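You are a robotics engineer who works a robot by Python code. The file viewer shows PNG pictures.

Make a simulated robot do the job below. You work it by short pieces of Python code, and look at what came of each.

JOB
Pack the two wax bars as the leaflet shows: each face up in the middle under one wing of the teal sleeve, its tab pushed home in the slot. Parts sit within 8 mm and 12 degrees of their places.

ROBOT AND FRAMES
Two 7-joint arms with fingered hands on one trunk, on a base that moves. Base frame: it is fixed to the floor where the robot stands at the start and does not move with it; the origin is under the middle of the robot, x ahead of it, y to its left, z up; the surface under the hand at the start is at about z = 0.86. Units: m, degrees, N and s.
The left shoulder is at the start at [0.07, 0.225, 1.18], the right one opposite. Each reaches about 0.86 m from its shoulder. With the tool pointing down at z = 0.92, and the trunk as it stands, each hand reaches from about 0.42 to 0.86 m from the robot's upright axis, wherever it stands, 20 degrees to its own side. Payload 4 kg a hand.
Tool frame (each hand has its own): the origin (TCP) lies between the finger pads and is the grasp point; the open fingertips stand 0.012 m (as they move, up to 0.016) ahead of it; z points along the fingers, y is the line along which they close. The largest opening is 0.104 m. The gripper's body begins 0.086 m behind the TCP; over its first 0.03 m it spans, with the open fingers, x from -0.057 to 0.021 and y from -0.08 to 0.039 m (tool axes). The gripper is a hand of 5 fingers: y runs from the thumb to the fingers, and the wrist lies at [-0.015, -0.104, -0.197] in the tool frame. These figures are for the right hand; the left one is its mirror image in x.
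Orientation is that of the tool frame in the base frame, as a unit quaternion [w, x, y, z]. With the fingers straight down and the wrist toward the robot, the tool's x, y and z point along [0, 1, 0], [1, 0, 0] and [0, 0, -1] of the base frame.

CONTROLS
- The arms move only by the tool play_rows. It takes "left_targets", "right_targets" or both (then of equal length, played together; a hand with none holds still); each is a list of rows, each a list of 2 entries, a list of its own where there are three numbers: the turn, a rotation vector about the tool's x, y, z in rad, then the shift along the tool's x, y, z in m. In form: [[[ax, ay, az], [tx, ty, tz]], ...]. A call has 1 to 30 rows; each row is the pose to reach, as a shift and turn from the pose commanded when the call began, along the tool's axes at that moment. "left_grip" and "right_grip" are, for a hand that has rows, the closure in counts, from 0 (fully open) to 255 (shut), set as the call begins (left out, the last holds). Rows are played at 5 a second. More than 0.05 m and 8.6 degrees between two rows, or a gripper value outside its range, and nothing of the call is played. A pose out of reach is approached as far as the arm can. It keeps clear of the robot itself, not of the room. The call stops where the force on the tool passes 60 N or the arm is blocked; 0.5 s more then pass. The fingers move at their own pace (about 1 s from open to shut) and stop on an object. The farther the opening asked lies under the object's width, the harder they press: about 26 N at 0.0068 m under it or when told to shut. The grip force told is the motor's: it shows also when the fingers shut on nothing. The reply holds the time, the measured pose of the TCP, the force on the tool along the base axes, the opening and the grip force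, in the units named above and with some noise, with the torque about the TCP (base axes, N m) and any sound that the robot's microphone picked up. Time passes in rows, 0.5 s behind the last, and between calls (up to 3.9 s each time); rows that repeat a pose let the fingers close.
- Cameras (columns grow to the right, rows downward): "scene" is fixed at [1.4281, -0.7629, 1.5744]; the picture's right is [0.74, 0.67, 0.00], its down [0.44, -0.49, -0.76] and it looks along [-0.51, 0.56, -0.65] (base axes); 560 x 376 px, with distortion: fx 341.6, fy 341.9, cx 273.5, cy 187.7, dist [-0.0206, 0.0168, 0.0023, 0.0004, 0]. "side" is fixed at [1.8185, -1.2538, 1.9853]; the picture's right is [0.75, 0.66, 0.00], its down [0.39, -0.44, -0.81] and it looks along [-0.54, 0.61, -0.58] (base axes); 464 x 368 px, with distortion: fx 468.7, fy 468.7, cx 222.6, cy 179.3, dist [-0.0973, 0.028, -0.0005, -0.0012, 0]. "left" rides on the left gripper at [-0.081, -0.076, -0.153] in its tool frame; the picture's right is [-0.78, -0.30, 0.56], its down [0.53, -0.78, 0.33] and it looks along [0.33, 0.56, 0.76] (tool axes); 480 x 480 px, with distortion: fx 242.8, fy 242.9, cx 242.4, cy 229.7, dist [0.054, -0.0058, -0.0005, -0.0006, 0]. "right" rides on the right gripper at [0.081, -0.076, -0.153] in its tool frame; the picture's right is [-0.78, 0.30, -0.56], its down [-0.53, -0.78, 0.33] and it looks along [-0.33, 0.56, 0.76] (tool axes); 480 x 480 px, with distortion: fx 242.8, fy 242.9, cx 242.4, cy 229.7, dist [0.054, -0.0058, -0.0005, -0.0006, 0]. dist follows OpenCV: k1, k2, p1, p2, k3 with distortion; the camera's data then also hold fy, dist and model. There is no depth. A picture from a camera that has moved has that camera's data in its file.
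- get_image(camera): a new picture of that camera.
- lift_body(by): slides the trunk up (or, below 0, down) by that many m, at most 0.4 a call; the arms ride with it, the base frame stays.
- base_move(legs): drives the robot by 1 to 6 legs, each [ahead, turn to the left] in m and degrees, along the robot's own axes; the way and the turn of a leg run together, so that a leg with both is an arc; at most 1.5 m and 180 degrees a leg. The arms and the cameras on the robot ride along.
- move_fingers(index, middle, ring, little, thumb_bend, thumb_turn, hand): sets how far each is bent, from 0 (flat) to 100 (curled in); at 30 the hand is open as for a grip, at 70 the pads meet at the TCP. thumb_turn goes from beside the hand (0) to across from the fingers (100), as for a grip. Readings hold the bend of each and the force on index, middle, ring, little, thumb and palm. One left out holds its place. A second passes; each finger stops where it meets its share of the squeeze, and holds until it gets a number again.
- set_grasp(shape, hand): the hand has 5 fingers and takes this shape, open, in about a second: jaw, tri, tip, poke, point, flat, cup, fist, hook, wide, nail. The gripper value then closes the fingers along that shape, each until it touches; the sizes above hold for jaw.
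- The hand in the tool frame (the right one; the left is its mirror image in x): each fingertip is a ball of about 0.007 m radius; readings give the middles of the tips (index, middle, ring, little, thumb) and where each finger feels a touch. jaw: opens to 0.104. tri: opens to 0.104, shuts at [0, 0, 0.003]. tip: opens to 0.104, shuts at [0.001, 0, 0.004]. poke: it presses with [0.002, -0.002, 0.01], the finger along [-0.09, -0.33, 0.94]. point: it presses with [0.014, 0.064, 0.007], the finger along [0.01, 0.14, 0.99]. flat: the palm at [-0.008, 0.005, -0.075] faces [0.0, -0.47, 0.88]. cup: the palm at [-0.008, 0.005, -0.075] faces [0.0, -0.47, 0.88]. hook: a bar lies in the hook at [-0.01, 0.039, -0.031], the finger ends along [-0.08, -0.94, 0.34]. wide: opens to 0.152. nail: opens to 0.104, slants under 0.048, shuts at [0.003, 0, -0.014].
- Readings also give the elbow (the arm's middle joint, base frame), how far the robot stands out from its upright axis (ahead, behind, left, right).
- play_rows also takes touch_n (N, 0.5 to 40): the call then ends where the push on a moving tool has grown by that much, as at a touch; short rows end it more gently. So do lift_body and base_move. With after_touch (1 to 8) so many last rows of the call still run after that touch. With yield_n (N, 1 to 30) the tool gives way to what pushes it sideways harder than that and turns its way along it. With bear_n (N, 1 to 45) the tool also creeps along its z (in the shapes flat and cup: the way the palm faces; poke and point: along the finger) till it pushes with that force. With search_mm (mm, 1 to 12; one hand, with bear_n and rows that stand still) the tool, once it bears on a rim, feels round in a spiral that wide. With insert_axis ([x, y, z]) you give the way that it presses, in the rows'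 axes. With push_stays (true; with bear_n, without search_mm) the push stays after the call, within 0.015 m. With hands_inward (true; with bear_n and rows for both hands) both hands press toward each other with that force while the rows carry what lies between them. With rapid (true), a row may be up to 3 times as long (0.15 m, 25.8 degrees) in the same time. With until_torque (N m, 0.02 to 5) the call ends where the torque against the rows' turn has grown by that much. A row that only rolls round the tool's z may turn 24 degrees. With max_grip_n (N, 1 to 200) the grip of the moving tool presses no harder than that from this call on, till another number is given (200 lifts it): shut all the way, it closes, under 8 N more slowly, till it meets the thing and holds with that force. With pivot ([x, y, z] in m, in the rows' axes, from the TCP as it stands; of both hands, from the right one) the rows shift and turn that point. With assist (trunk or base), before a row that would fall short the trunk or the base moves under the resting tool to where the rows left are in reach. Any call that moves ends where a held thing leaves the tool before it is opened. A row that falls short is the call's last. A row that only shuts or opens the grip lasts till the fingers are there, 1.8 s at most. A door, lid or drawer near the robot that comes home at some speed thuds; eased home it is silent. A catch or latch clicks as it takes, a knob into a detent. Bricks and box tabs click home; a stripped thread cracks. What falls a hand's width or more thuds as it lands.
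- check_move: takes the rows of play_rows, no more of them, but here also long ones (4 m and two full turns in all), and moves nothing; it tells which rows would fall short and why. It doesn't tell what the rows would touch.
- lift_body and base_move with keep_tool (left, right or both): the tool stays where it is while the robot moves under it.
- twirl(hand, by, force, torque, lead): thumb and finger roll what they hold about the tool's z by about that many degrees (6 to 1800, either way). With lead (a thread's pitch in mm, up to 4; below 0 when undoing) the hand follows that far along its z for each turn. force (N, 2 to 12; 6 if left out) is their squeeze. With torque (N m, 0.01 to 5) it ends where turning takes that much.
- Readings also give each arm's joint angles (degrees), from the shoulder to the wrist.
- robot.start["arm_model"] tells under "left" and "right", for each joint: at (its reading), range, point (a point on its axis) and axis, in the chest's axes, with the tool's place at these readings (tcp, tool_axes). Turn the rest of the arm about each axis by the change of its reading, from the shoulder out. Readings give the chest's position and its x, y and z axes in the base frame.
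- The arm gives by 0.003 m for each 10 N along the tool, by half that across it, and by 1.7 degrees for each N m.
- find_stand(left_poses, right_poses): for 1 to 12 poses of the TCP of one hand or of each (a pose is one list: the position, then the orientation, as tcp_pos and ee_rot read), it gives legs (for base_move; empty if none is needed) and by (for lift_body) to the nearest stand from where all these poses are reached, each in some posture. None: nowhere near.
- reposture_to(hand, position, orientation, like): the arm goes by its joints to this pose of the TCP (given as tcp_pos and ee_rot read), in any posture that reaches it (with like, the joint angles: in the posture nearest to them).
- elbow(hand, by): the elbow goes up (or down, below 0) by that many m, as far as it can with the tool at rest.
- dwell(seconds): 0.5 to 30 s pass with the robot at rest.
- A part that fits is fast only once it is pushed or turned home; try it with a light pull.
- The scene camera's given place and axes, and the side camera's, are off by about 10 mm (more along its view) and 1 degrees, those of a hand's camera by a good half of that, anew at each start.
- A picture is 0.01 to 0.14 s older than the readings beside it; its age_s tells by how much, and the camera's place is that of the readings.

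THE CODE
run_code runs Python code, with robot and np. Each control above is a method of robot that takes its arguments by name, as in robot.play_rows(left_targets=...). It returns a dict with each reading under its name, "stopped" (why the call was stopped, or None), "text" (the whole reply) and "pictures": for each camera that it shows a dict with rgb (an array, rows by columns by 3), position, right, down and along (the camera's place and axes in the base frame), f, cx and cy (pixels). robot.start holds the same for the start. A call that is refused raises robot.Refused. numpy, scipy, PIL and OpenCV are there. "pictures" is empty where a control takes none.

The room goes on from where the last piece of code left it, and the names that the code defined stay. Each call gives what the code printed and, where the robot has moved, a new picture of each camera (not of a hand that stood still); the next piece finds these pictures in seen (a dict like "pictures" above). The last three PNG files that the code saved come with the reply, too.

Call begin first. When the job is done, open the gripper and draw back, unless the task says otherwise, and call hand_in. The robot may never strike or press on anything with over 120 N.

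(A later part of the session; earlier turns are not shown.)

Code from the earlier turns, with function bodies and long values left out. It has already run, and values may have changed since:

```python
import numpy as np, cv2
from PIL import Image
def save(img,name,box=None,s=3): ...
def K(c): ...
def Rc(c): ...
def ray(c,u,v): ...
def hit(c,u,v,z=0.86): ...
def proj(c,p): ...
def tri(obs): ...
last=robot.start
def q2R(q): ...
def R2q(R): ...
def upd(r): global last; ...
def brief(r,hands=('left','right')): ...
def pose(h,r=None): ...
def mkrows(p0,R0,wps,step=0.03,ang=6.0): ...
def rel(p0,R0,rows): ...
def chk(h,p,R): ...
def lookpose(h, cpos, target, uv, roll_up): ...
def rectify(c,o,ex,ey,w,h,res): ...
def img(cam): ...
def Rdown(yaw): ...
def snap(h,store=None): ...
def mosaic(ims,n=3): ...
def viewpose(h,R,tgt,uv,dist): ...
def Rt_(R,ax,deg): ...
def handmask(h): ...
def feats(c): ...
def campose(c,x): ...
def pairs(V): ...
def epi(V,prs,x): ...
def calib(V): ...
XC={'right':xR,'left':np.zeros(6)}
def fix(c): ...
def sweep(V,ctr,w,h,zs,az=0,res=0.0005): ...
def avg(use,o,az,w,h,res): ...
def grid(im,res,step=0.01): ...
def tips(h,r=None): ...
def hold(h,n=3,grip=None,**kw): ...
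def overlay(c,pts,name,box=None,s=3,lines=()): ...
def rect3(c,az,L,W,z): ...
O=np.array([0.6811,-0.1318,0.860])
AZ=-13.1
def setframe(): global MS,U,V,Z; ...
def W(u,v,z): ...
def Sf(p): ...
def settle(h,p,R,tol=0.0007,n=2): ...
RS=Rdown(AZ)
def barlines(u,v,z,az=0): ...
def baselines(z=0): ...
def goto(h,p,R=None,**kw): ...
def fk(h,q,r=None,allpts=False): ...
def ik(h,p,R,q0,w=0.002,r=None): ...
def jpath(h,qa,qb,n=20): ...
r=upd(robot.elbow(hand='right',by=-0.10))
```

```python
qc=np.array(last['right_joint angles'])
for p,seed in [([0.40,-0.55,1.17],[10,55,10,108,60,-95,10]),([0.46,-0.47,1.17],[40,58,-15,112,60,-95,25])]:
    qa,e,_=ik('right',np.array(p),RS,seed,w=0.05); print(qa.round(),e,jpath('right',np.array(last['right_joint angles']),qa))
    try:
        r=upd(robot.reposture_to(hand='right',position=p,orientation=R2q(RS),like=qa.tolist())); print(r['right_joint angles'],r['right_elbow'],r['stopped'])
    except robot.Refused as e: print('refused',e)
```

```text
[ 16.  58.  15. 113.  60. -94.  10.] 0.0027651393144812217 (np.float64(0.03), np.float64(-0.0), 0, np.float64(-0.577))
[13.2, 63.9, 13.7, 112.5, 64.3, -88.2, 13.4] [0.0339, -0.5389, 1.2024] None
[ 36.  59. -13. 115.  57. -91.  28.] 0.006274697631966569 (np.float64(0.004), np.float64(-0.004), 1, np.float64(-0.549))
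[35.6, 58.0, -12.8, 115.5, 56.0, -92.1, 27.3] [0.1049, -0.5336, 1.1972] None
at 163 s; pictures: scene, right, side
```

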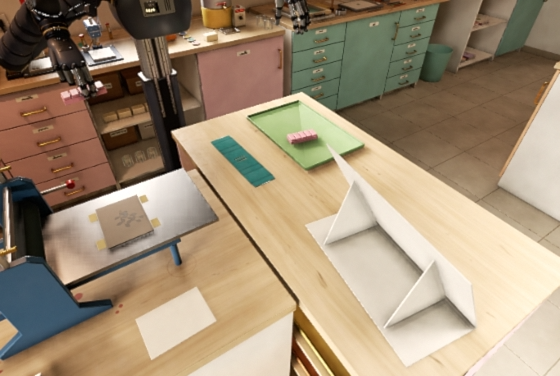

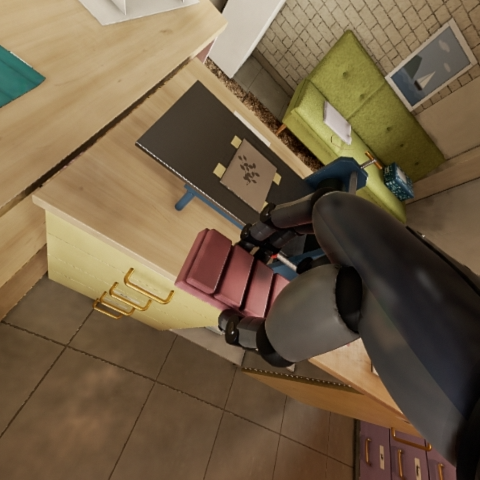

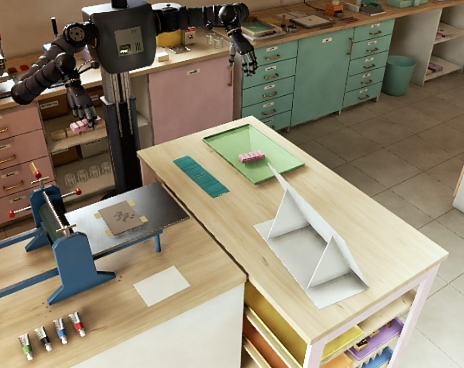

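```python
r=goto('right',[0.62,-0.22,1.16],RS); print(r['right_joint angles'])
r=upd(robot.lift_body(by=-0.16)); brief(r)
r=goto('right',W(34.5,9,60),RS,via=[(W(10,-20,120),RS)])
r=goto('right',W(34.5,9,28),RS,step=0.01); settle('right',W(34.5,9,28),RS); print(Sf(pose('right')[0]),last['right_joint angles'])
Rl=Rdown(AZ-40); pl=viewpose('left',Rl,W(30,0,20),(350,150),0.33); print(Sf(pl))
r=goto('left',pl,Rl); brief(r); robot.dwell(seconds=0.5)
zz=Sf(pose('right')[0])[2]-15
c=fix(snap('left')); overlay(c,tips('right'),'a.png',(260,60,460,260),5,barlines(33.5,0,zz)+baselines())
c=fix(snap('right')); overlay(c,tips('right'),'b.png',(100,150,380,430),3.5,barlines(33.5,0,zz)+baselines())
```

```text
[60.9, 16.5, -44.9, 96.8, 29.2, -100.9, 45.1]
t 167.9 stopped None base [0.0444, 0.0027, -14.3]
  left [0.6575, 0.139, 1.0816] [0.0, 0.783, 0.622, 0.0] F [-0.1, 0.1, 0.6] w 0.099 gf 0.1
  right [0.6186, -0.2197, 1.0017] [0.002, 0.781, 0.625, 0.004] F [-0.5, 0.7, -0.2] w 0.0365 gf 12.5
[35.0607  9.4936 28.5   ] [63.0, -1.0, -57.1, 61.2, 22.2, -76.8, 48.1]
[ 24.2292 179.9992 127.0159]
t 175.0 stopped None base [0.0444, 0.0027, -14.3]
  left [0.7457, 0.0375, 0.9872] [0.002, 0.948, 0.318, 0.0] F [-1.1, 0.2, -0.2] w 0.099 gf 0.1
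  right [0.717, -0.1304, 0.8887] [0.0, 0.781, 0.624, 0.001] F [0.0, -0.4, -1.7] w 0.0367 gf 12.2
at 176 s; pictures: scene, right, left, side, a.png, b.png
```

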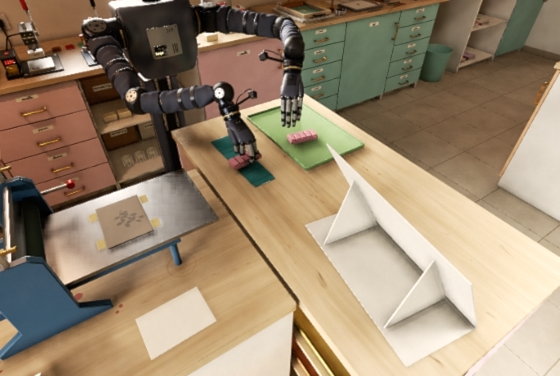

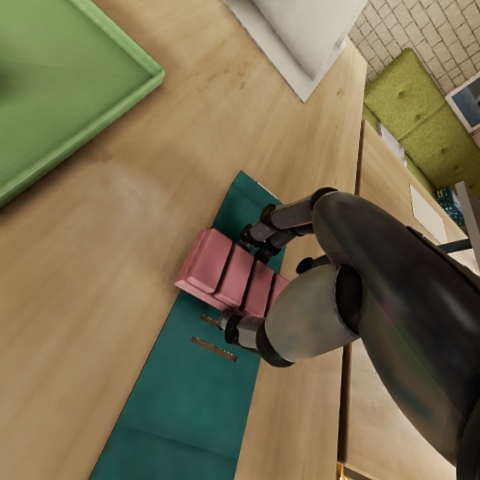

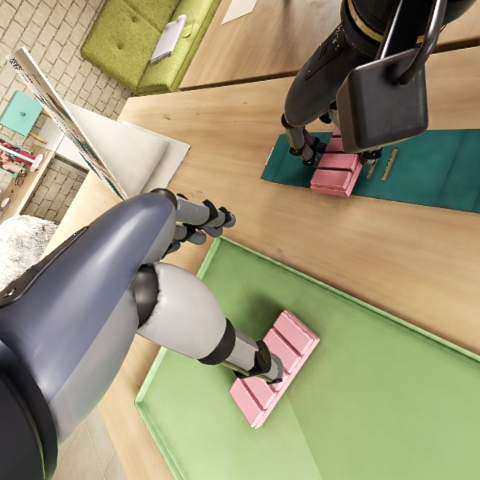

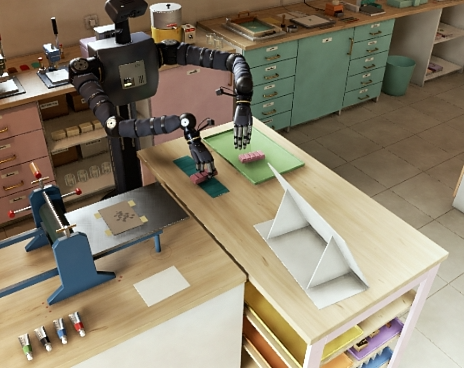

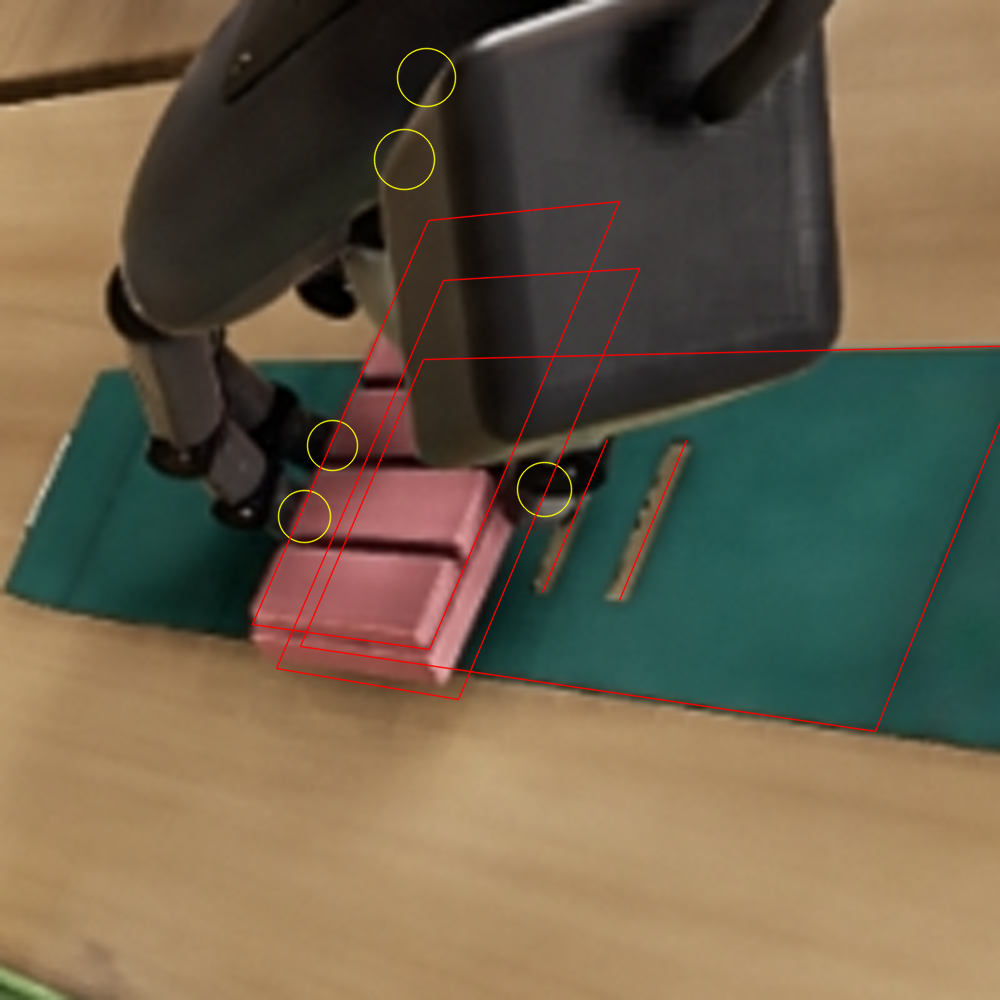

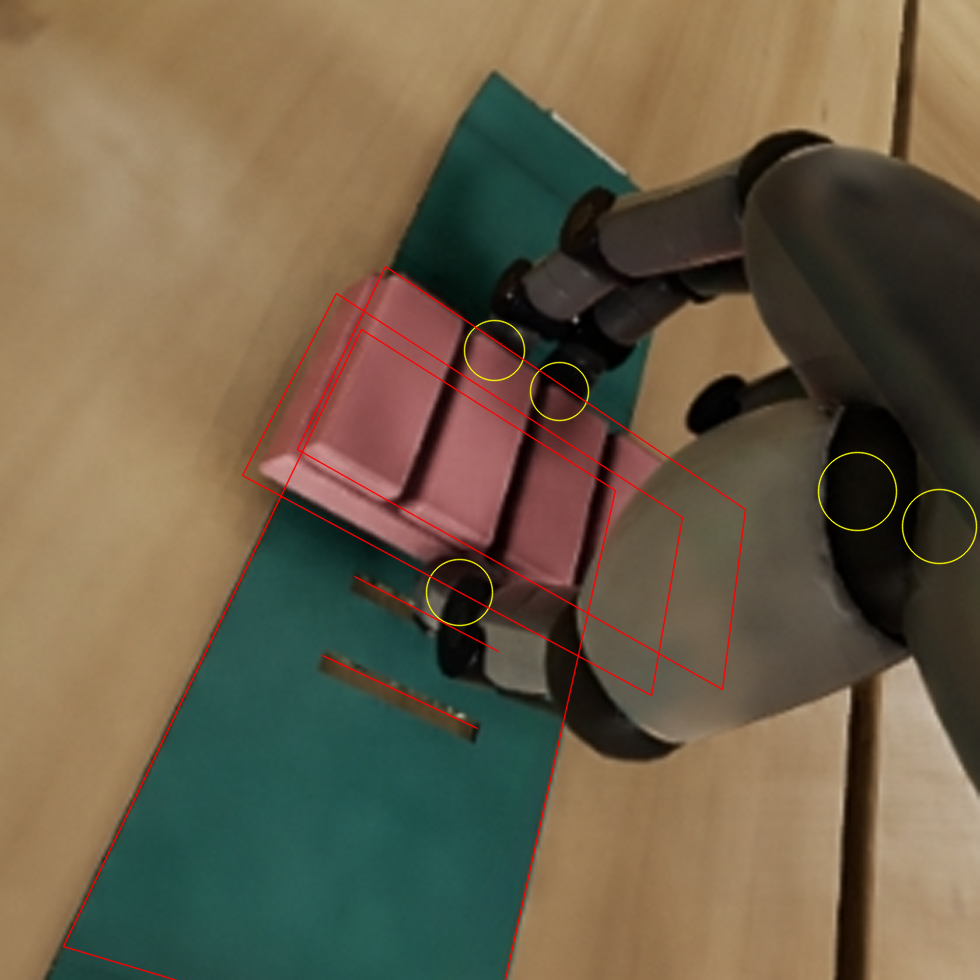

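```python
print(last['right_elbow'])
r=goto('right',W(33,11,24),RS,step=0.004)
r=goto('right',W(33,11,12),RS,step=0.002,touch_n=3); print(Sf(pose('right')[0]),r['right_contact_force'],r['right_finger forces'])
c=fix(snap('left')); overlay(c,tips('right'),'a.png',(260,60,460,260),5,barlines(33.5,0,0)+baselines())
```

```text
[0.3534, -0.288, 1.031]
STOPPED stopped in row 6 (right hand): the force on the tool changed by as much as was asked; the commanded pose now lies on the row's line, as far along as the tool got
[33.8282 11.2602 14.9   ] [0.4, 0.0, 0.7] [5.7, 5.5, 0.1, 0.0, 10.8, 0.0]
at 178 s; pictures: scene, right, side, a.png
```

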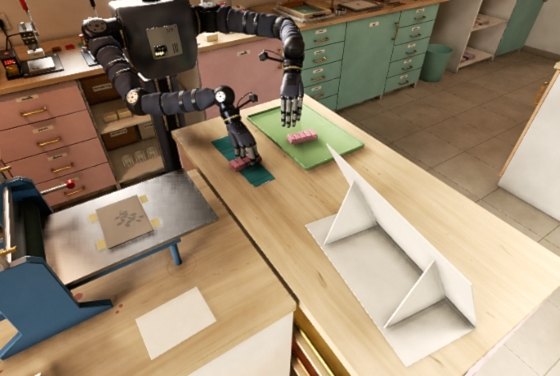

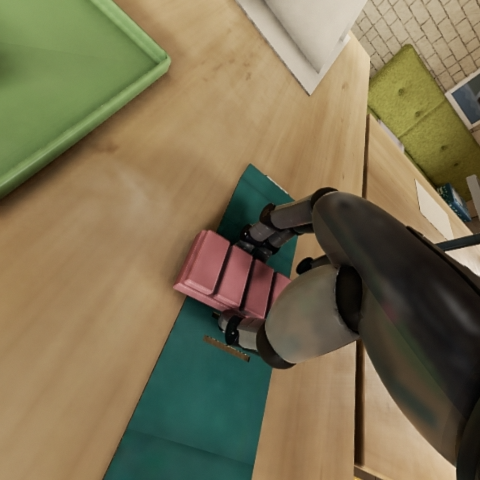

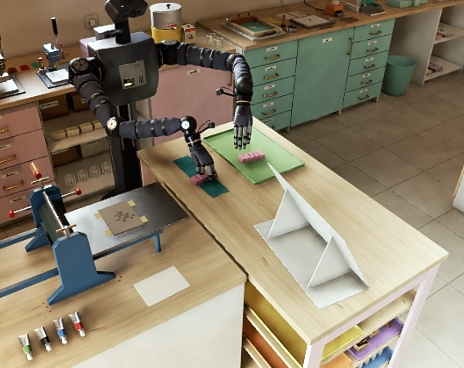

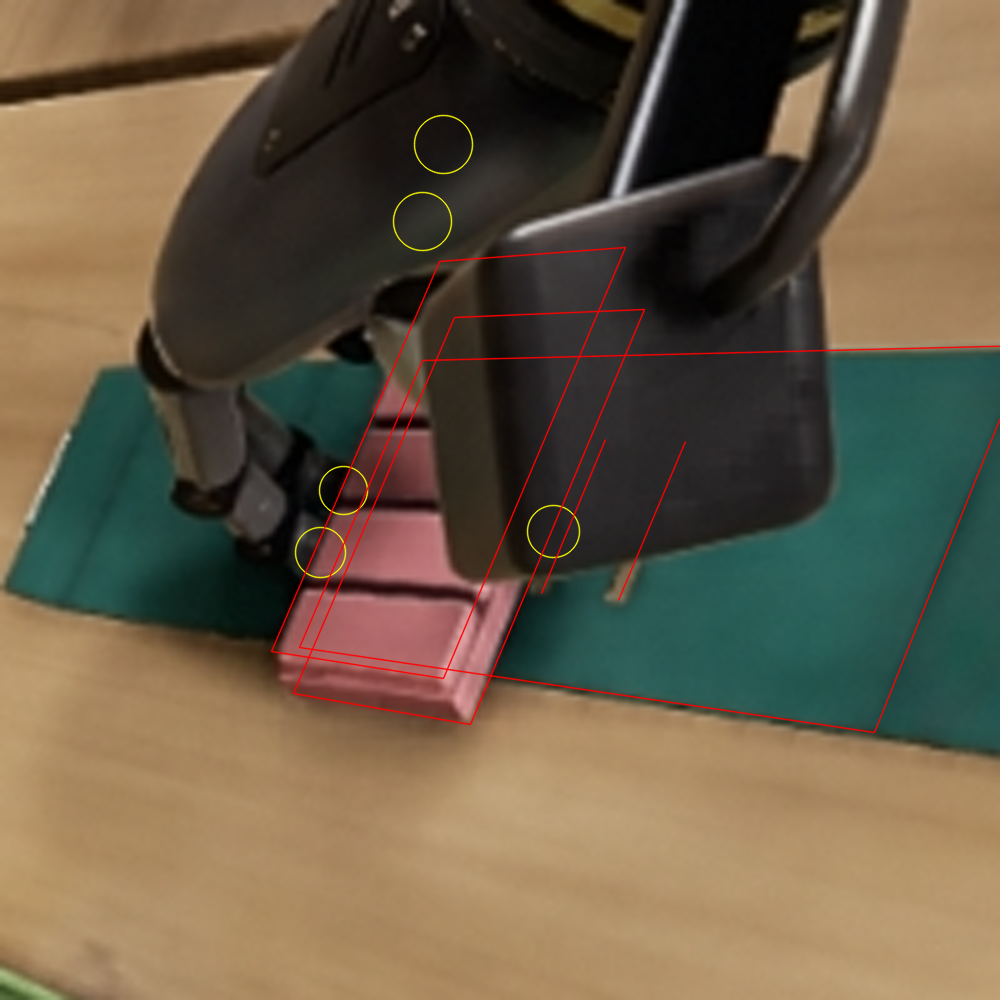

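```python
r=hold('right',5,grip=118); print(r['right_grip_width'],r['right_finger forces'])
p,R=pose('right'); r=goto('right',p+[0,0,0.05],R,step=0.008)
def views(h,specs,store=None):
    out=[]
    for yaw,ax,a,tg,uv,dist in specs:
        R=Rt_(Rdown(yaw),ax,a); p=viewpose(h,R,tg,uv,dist); tx=chk(h,p,R)
        if 'every row' in tx and p[2]>0.925:
            goto(h,p,R); upd(robot.dwell(seconds=0.5)); out.append(snap(h,store))
        else: print('skip',yaw,ax,a,Sf(p),tx[:100])
    return out
r=goto('left',[0.66,0.16,1.05],Rdown(AZ))
V3=views('right',[(AZ,'x',15,W(30,0,20),(150,260),0.27),(AZ,'x',0,W(30,0,20),(150,200),0.29),(AZ+35,'x',0,W(30,0,20),(140,220),0.27),(AZ,'y',-20,W(30,0,20),(140,220),0.27)])
zs=np.arange(0.85,0.895,0.0005)
zb,use=sweep(V3,W(33.5,0,0)[:2],0.025,0.07,zs,AZ)
zs_,use2=sweep(V3,W(-20,0,0)[:2],0.035,0.11,zs,AZ)
Image.fromarray(grid(avg(use,[O[0],O[1],zb],AZ,0.2,0.14,0.0002),0.0002)).save('a.png')
Image.fromarray(grid(avg(use,[O[0],O[1],zs_],AZ,0.2,0.14,0.0002),0.0002)).save('b.png')
```

```text
0.0562 [0.3, 0.0, 0.0, 0.0, 0.0, 0.1]
4 views best z 0.8785 0.85
4 views best z 0.857 0.883
at 192 s; pictures: scene, right, left, side, a.png, b.png
```

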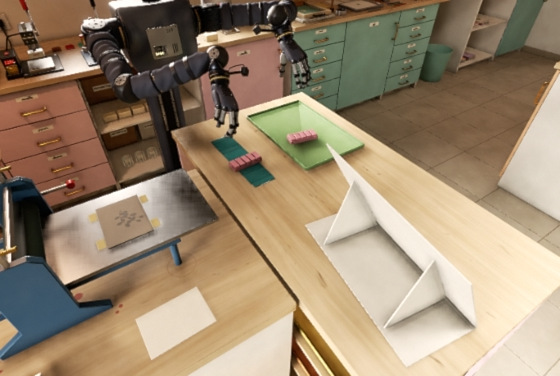

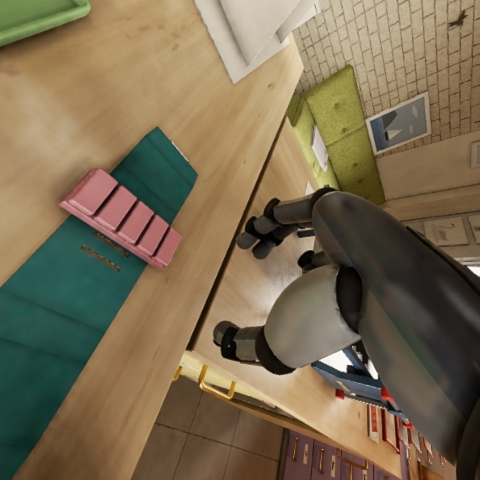

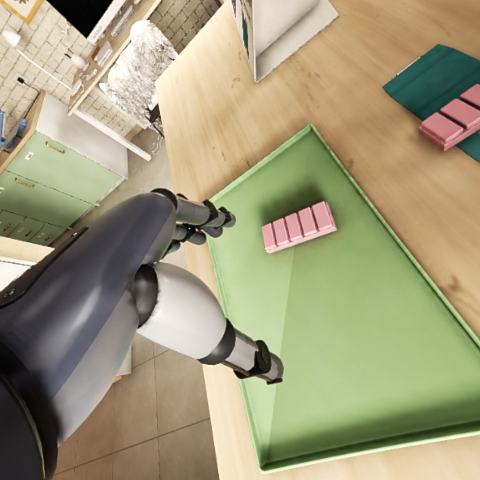

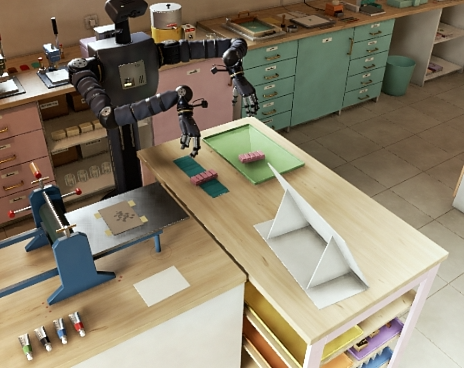

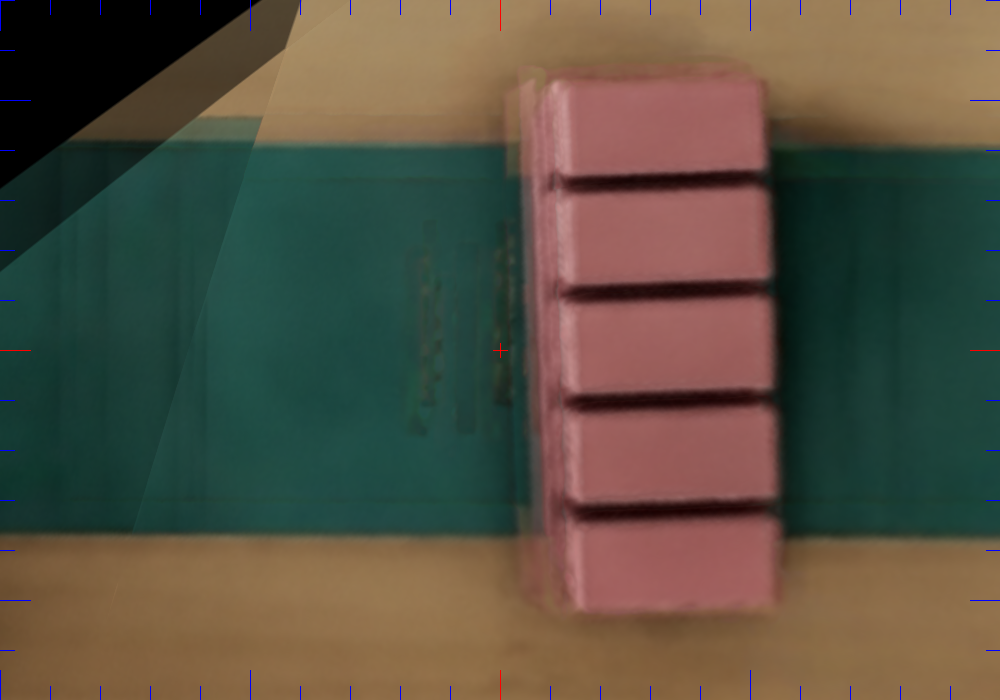

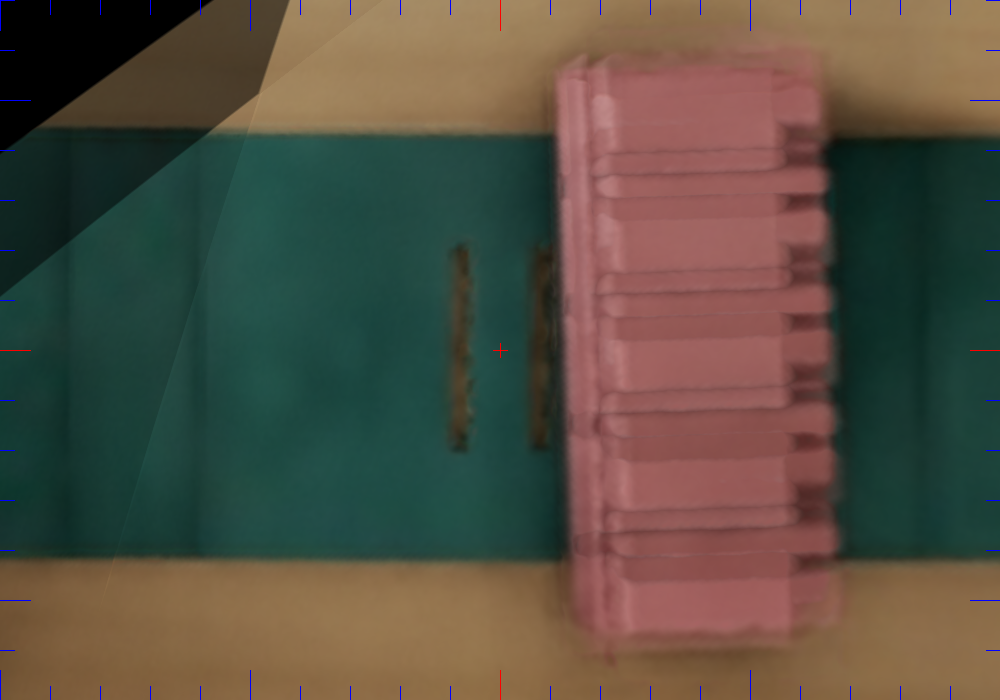

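```python
XC['right']=XC['right'].copy(); XC['right'][2]-=0.003
r=goto('right',W(-40,-150,150),Rdown(AZ)); print(r['right_joint angles'],r['right_elbow'])
r=upd(robot.set_grasp(shape='tri',hand='left'))
cA=np.array([0.7623,0.1115,0]); azA=64.0; RA=Rdown(azA-90)
r=goto('left',cA+[0,0,0.94],RA,grip=110)
r=goto('left',cA+[0,0,0.902],RA,step=0.01); settle('left',cA+[0,0,0.902],RA); brief(last,['left'])
c=fix(snap('left')); overlay(c,tips('left'),'a.png',(110,150,390,430),3.5,[rect3(cA,azA,0.107,0.041,0.882)])
```

```text
[66.6, 28.7, -52.0, 99.2, 40.8, -95.0, 48.7] [0.2901, -0.4413, 1.0647]
t 199.6 stopped None base [0.0444, 0.0027, -14.3]
  left [0.7647, 0.11, 0.903] [-0.002, 0.847, 0.531, 0.001] F [-0.6, 0.9, -0.1] w 0.0586 gf 0.1
at 200 s; pictures: scene, right, left, side, a.png
```

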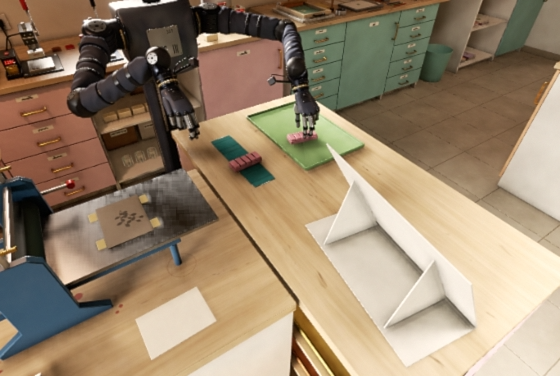

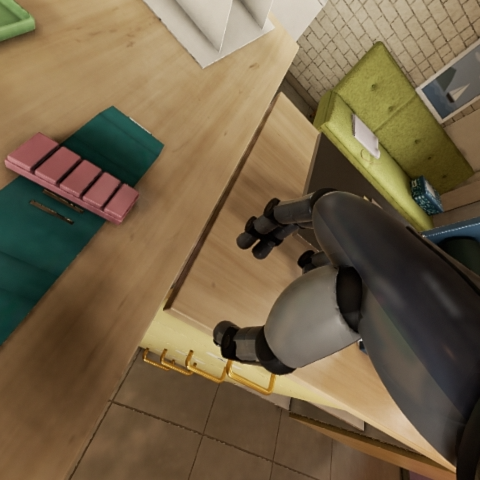

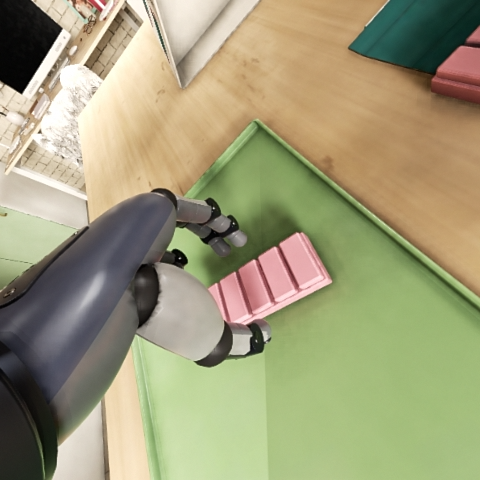

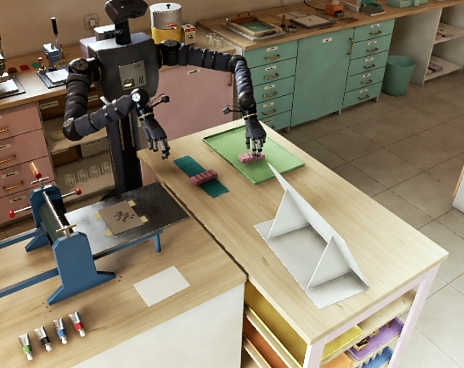

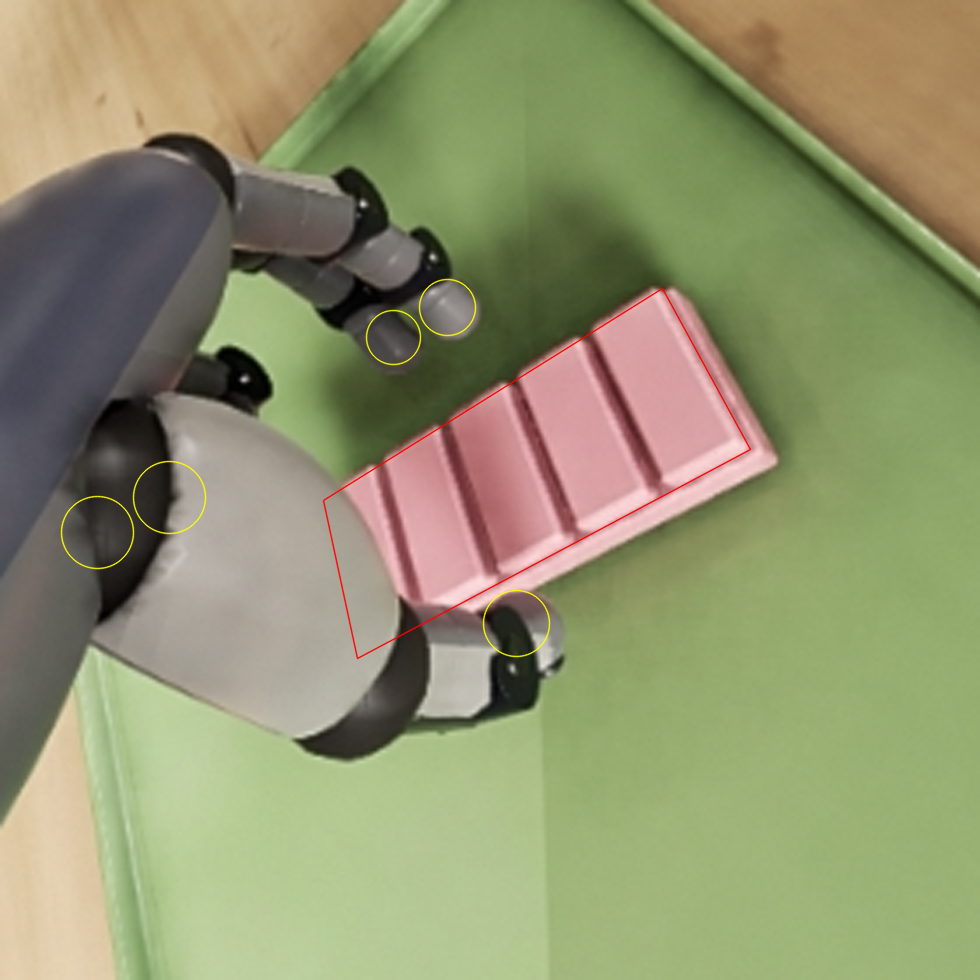

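```python
r=goto('left',cA+[0,0,0.8745],RA,step=0.004,touch_n=3); brief(r,['left']); print(r['left_finger forces'])
if not r['stopped']:
    r=hold('left',6,grip=255,max_grip_n=10); brief(r,['left']); print(r['left_finger forces'],r.get('left_touch'))
    gA=pose('left'); print((gA[0]-cA)@gA[1])
    r=goto('left',gA[0]+[0,0,0.06],gA[1],step=0.008); brief(r,['left']); print(r['left_finger forces'],r.get('left_touch'))
```

```text
STOPPED stopped in row 8 (left hand): the force on the tool changed by as much as was asked; the commanded pose now lies on the row's line, as far along as the tool got
t 201.9 stopped stopped in row 8 (left hand): the force on the tool changed by as much as was asked; the commanded pose now lies on the row's line, as far along as the tool got base [0.0444, 0.0027, -14.3]
  left [0.761, 0.1107, 0.8763] [0.002, 0.847, 0.531, 0.002] F [-0.2, 0.4, 1.0] w 0.0585 gf 0.1
[0.1, 0.0, 0.0, 0.2, 0.8, 0.0]
at 202 s; pictures: scene, left, side
```

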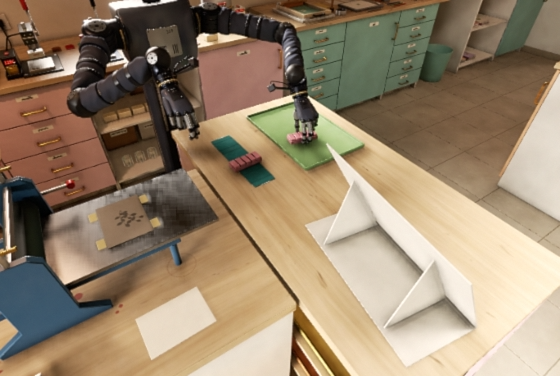

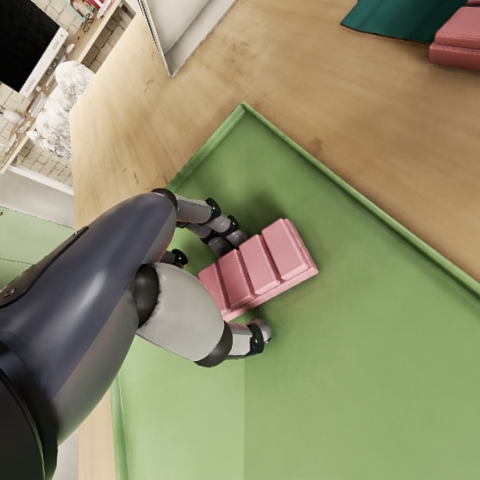

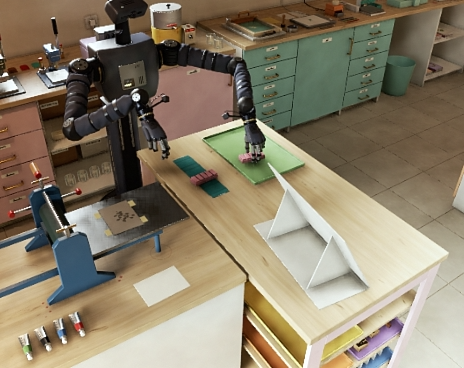

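```python
print(last.get('left_touch'),last['left_fingertips'])
p,R=pose('left'); r=goto('left',p+[0,0,0.0015],R)
r=hold('left',6,grip=255,max_grip_n=10); brief(r,['left']); print(r['left_finger forces'],r.get('left_touch'))
gA=pose('left'); print((gA[0]-cA)@gA[1])
r=goto('left',gA[0]+[0,0,0.06],gA[1],step=0.008); brief(r,['left']); print(r['left_finger forces'],r.get('left_touch'))
RS=Rdown(AZ)
r=goto('left',W(-39,0,50),RS,via=[(W(-39,60,90),RS)])
r=goto('left',W(-39,0,45),RS); upd(robot.dwell(seconds=0.5)); print(Sf(pose('left')[0]),last['left_joint angles'])
zz=Sf(pose('left')[0])[2]-16
c=fix(snap('left')); overlay(c,tips('left'),'a.png',(110,150,390,430),3.5,barlines(-39,0,zz)+baselines())
c=fix(snap('right')); overlay(c,tips('left'),'b.png',(0,100,200,300),5,barlines(-39,0,zz)+baselines())
```

```text
[None, None, None, None, [-0.0028, -0.0418, 0.0119]] [[-0.0085, 0.0355, 0.0048], [0.0086, 0.0375, 0.0049], [0.0248, -0.0068, -0.0555], [0.0355, -0.0086, -0.0617], [-0.0003, -0.0373, 0.0025]]
t 204.5 stopped None base [0.0444, 0.0027, -14.3]
  left [0.7602, 0.1126, 0.8773] [0.002, 0.847, 0.531, 0.002] F [0.1, -0.4, -0.5] w 0.0393 gf 10.1
[5.2, 4.9, 0.1, 0.0, 10.0, 0.1] [[-0.0088, 0.0211, 0.004], [0.0086, 0.0215, 0.0035], None, None, [-0.0004, -0.0241, 0.0032]]
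[ 0.0012  0.0025 -0.8773]
t 206.6 stopped None base [0.0444, 0.0027, -14.3]
  left [0.7609, 0.1123, 0.9374] [0.002, 0.849, 0.528, 0.002] F [-0.6, 0.2, -0.7] w 0.0393 gf 10.1
[5.2, 4.8, 0.0, 0.1, 10.0, 0.0] [[-0.0093, 0.0214, 0.0041], [0.0087, 0.0212, 0.0028], None, None, [0.0003, -0.023, 0.0033]]
[-38.8947   0.8054  44.    ] [80.3, 21.0, -89.5, 91.0, 45.1, -76.9, 76.4]
at 210 s; pictures: scene, left, side, a.png, b.png
```

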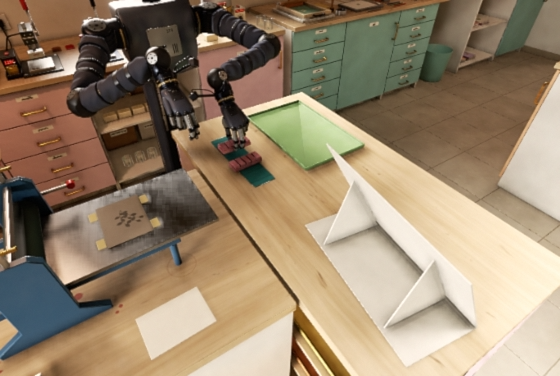

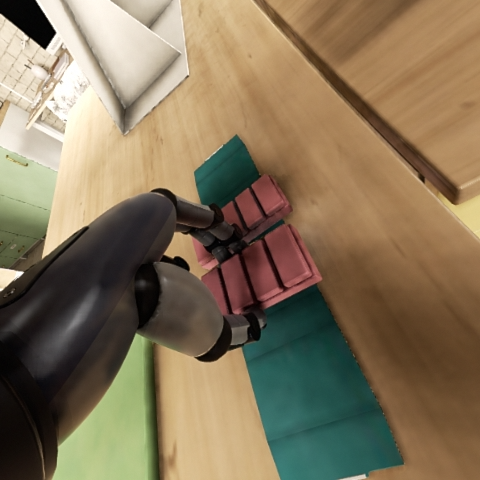

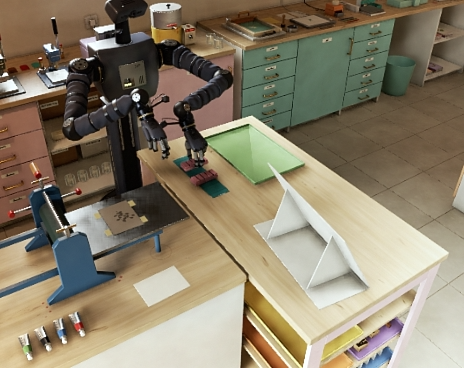

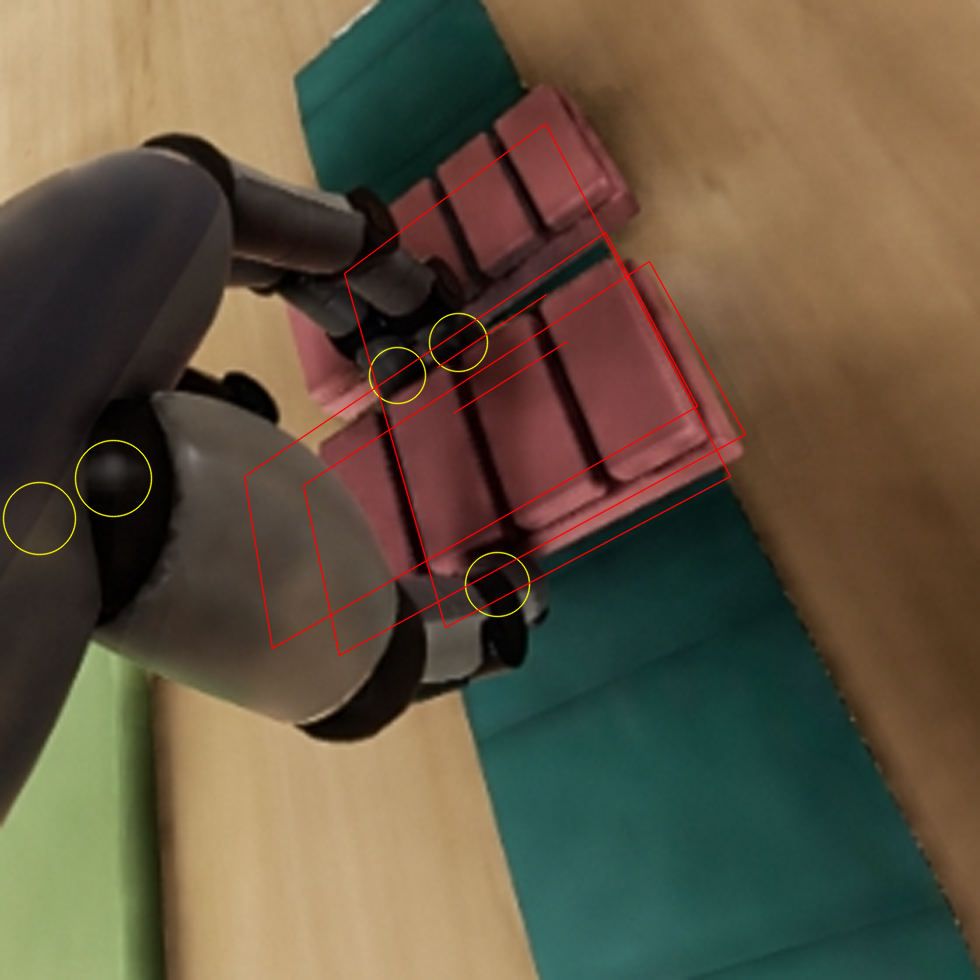

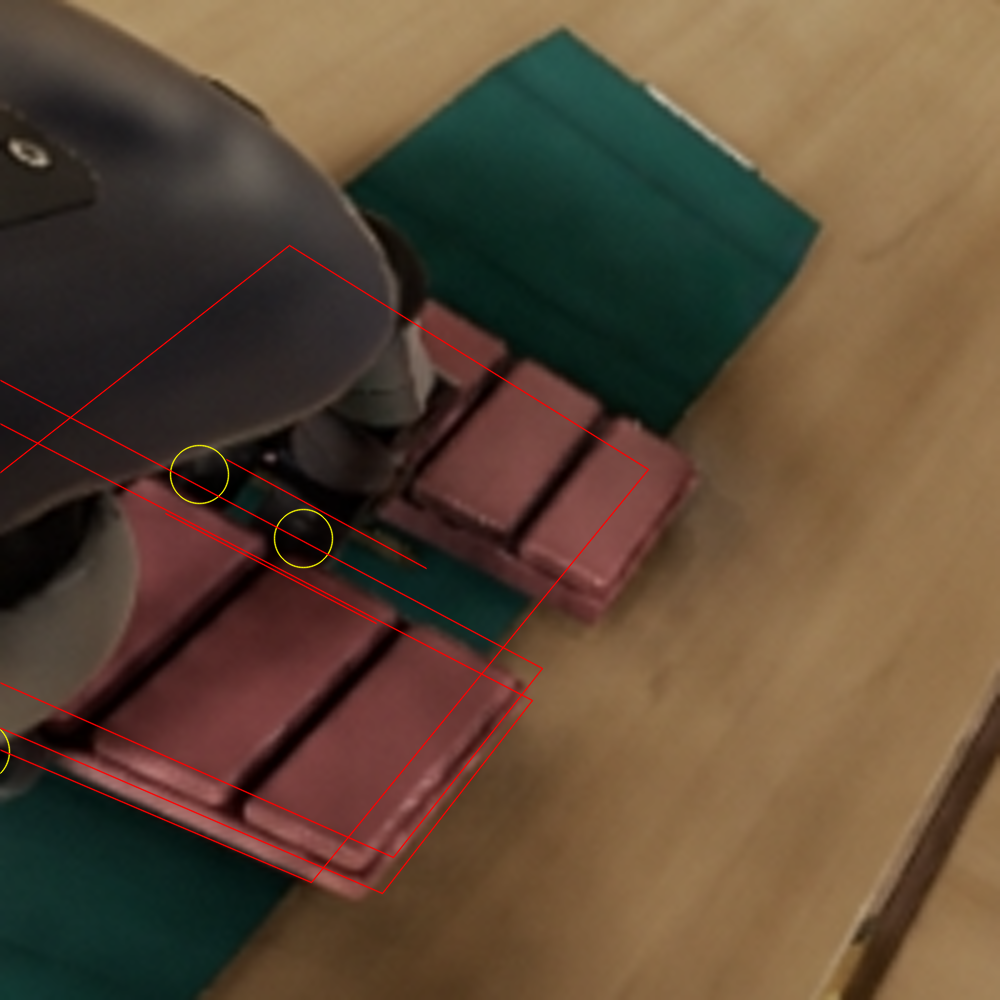

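```python
r=goto('left',W(-35,1,30),RS,step=0.004)
r=goto('left',W(-35,1,13),RS,step=0.002,touch_n=3); print(Sf(pose('left')[0]),r['left_contact_force'],r['left_finger forces'],r.get('left_touch'))
c=fix(snap('left')); overlay(c,tips('left'),'a.png',(110,150,390,430),3.5,barlines(-37,0,0)+barlines(33.8,1.2,0,1.7))
c=fix(snap('right')); overlay(c,tips('left'),'b.png',(0,100,200,300),5,barlines(-37,0,0)+barlines(33.8,1.2,0,1.7))
```

```text
[-35.4221  -0.4399  15.6   ] [0.2, 0.0, 2.1] [5.1, 5.7, 0.1, 0.1, 10.3, 0.1] [[-0.0083, 0.0201, 0.0039], [0.0089, 0.0211, 0.0029], None, None, [-0.0006, -0.0233, 0.0026]]
at 214 s; pictures: scene, left, side, a.png, b.png
```

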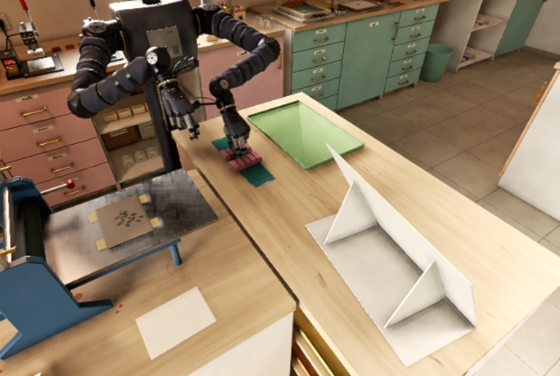

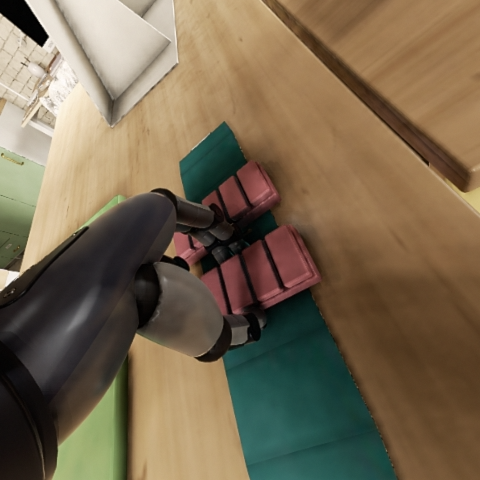

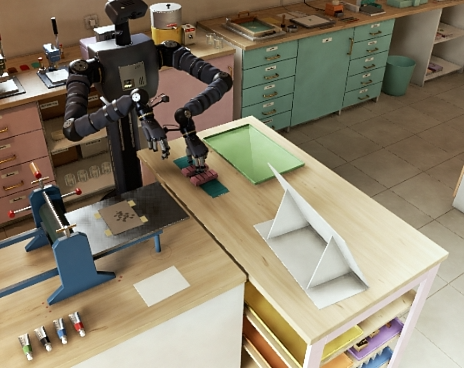

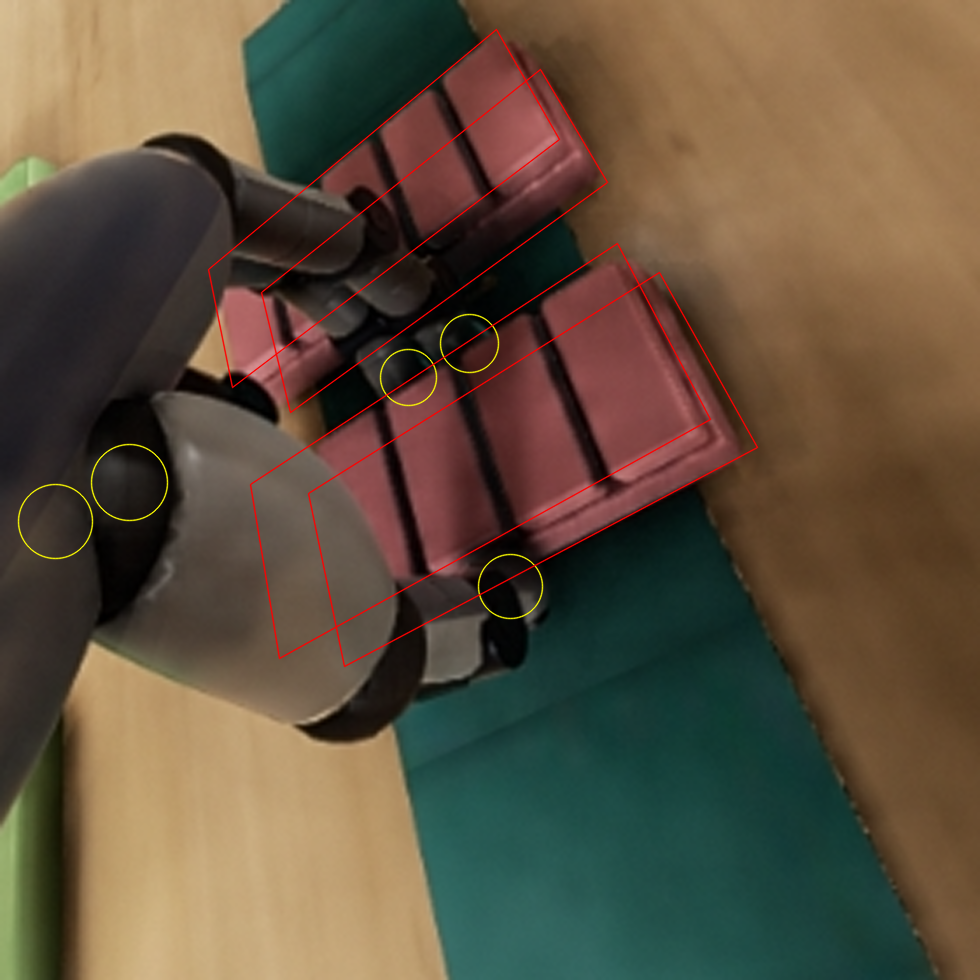

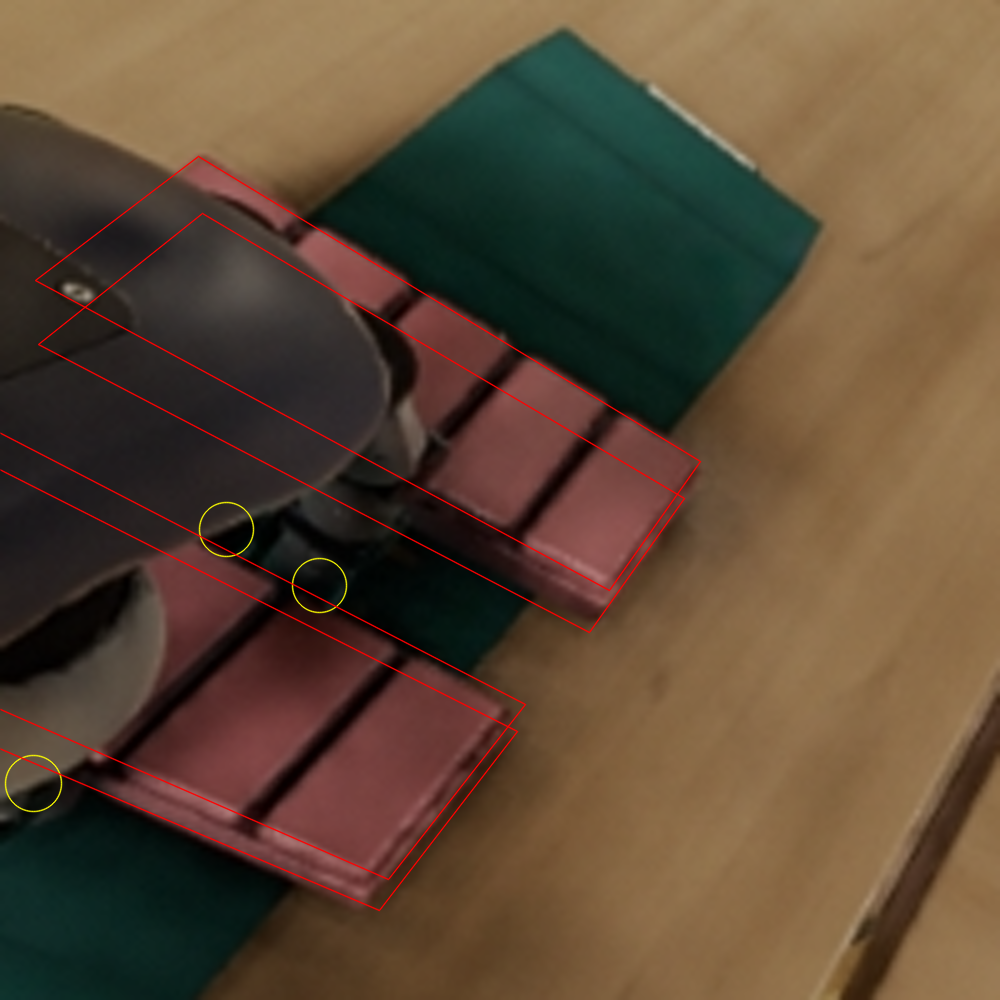

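```python
def rel_move(h,dp,n=1,grip=None,**kw):
    p0,R0=pose(h); d=R0.T@(MS@np.array(dp,float)/1000)
    a={h+'_targets':[[[0,0,0],(d*(i+1)/n).tolist()] for i in range(n)]}
    if grip is not None: a[h+'_grip']=int(grip)
    r=upd(robot.play_rows(**a,**kw))
    if r['stopped']: print('STOPPED',r['stopped'][:90])
    return r
def st(h):
    r=last; print(h,'tcp',Sf(pose(h)[0]).round(1),'F',(np.array(r[h+'_contact_force'])@MS).round(1),'ff',r[h+'_finger forces'],'w',r[h+'_grip_width'],'q',r[h+'_joint angles'])
    for l in r['text'].splitlines():
        if any(k in l for k in('sound','click','heard','thud','crack')): print('  >>',l)
rel_move('left',[0,0,2],2); rel_move('left',[3.5,-1,0],3); st('left')
rel_move('left',[0,0,-1.5],2); st('left')
r=hold('left',5,grip=135); st('left')
rel_move('left',[0,0,50],7); st('left')
r=goto('right',W(-60,-190,170),Rdown(AZ))
V4=views('left',[(AZ,'x',20,W(0,0,20),(340,260),0.27),(AZ,'x',0,W(0,0,20),(340,200),0.29),(AZ-35,'x',0,W(0,0,20),(345,220),0.27),(AZ,'y',20,W(0,0,20),(345,220),0.27)])
def topview(Vs,z,name,w=0.2,h=0.14,res=0.0002,u=0):
    Image.fromarray(grid(avg([fix(c) for c in Vs],W(u,0,z),AZ,w,h,res),res)).save(name)
topview(V4,21,'a.png'); topview(V4,-0.5,'b.png')
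```

```text
left tcp [-31.5   0.2  16.4] F [ 0.2  0.4 -1.4] ff [4.7, 5.1, 0.0, 0.0, 9.4, 0.1] w 0.0371 q [79.1, 20.5, -91.4, 88.4, 44.0, -73.3, 77.1]
left tcp [-30.8  -0.4  15.7] F [-0.1 -0.1  2.5] ff [4.7, 5.8, 0.1, 0.0, 10.1, 0.0] w 0.0372 q [79.0, 20.4, -91.4, 88.3, 43.8, -73.2, 77.1]
left tcp [-31.6  -0.7  14.5] F [-0.3  0.3  0.7] ff [0.2, 0.1, 0.0, 0.1, 0.1, 0.0] w 0.0491 q [78.9, 20.4, -91.5, 88.3, 43.8, -73.1, 77.1]
left tcp [-31.7  -1.1  64. ] F [ 0.4 -0.  -0.6] ff [0.0, 0.0, 0.0, 0.0, 0.0, 0.1] w 0.0485 q [83.8, 20.9, -89.3, 90.2, 48.7, -76.9, 75.3]
at 228 s; pictures: scene, right, left, side, a.png, b.png
```

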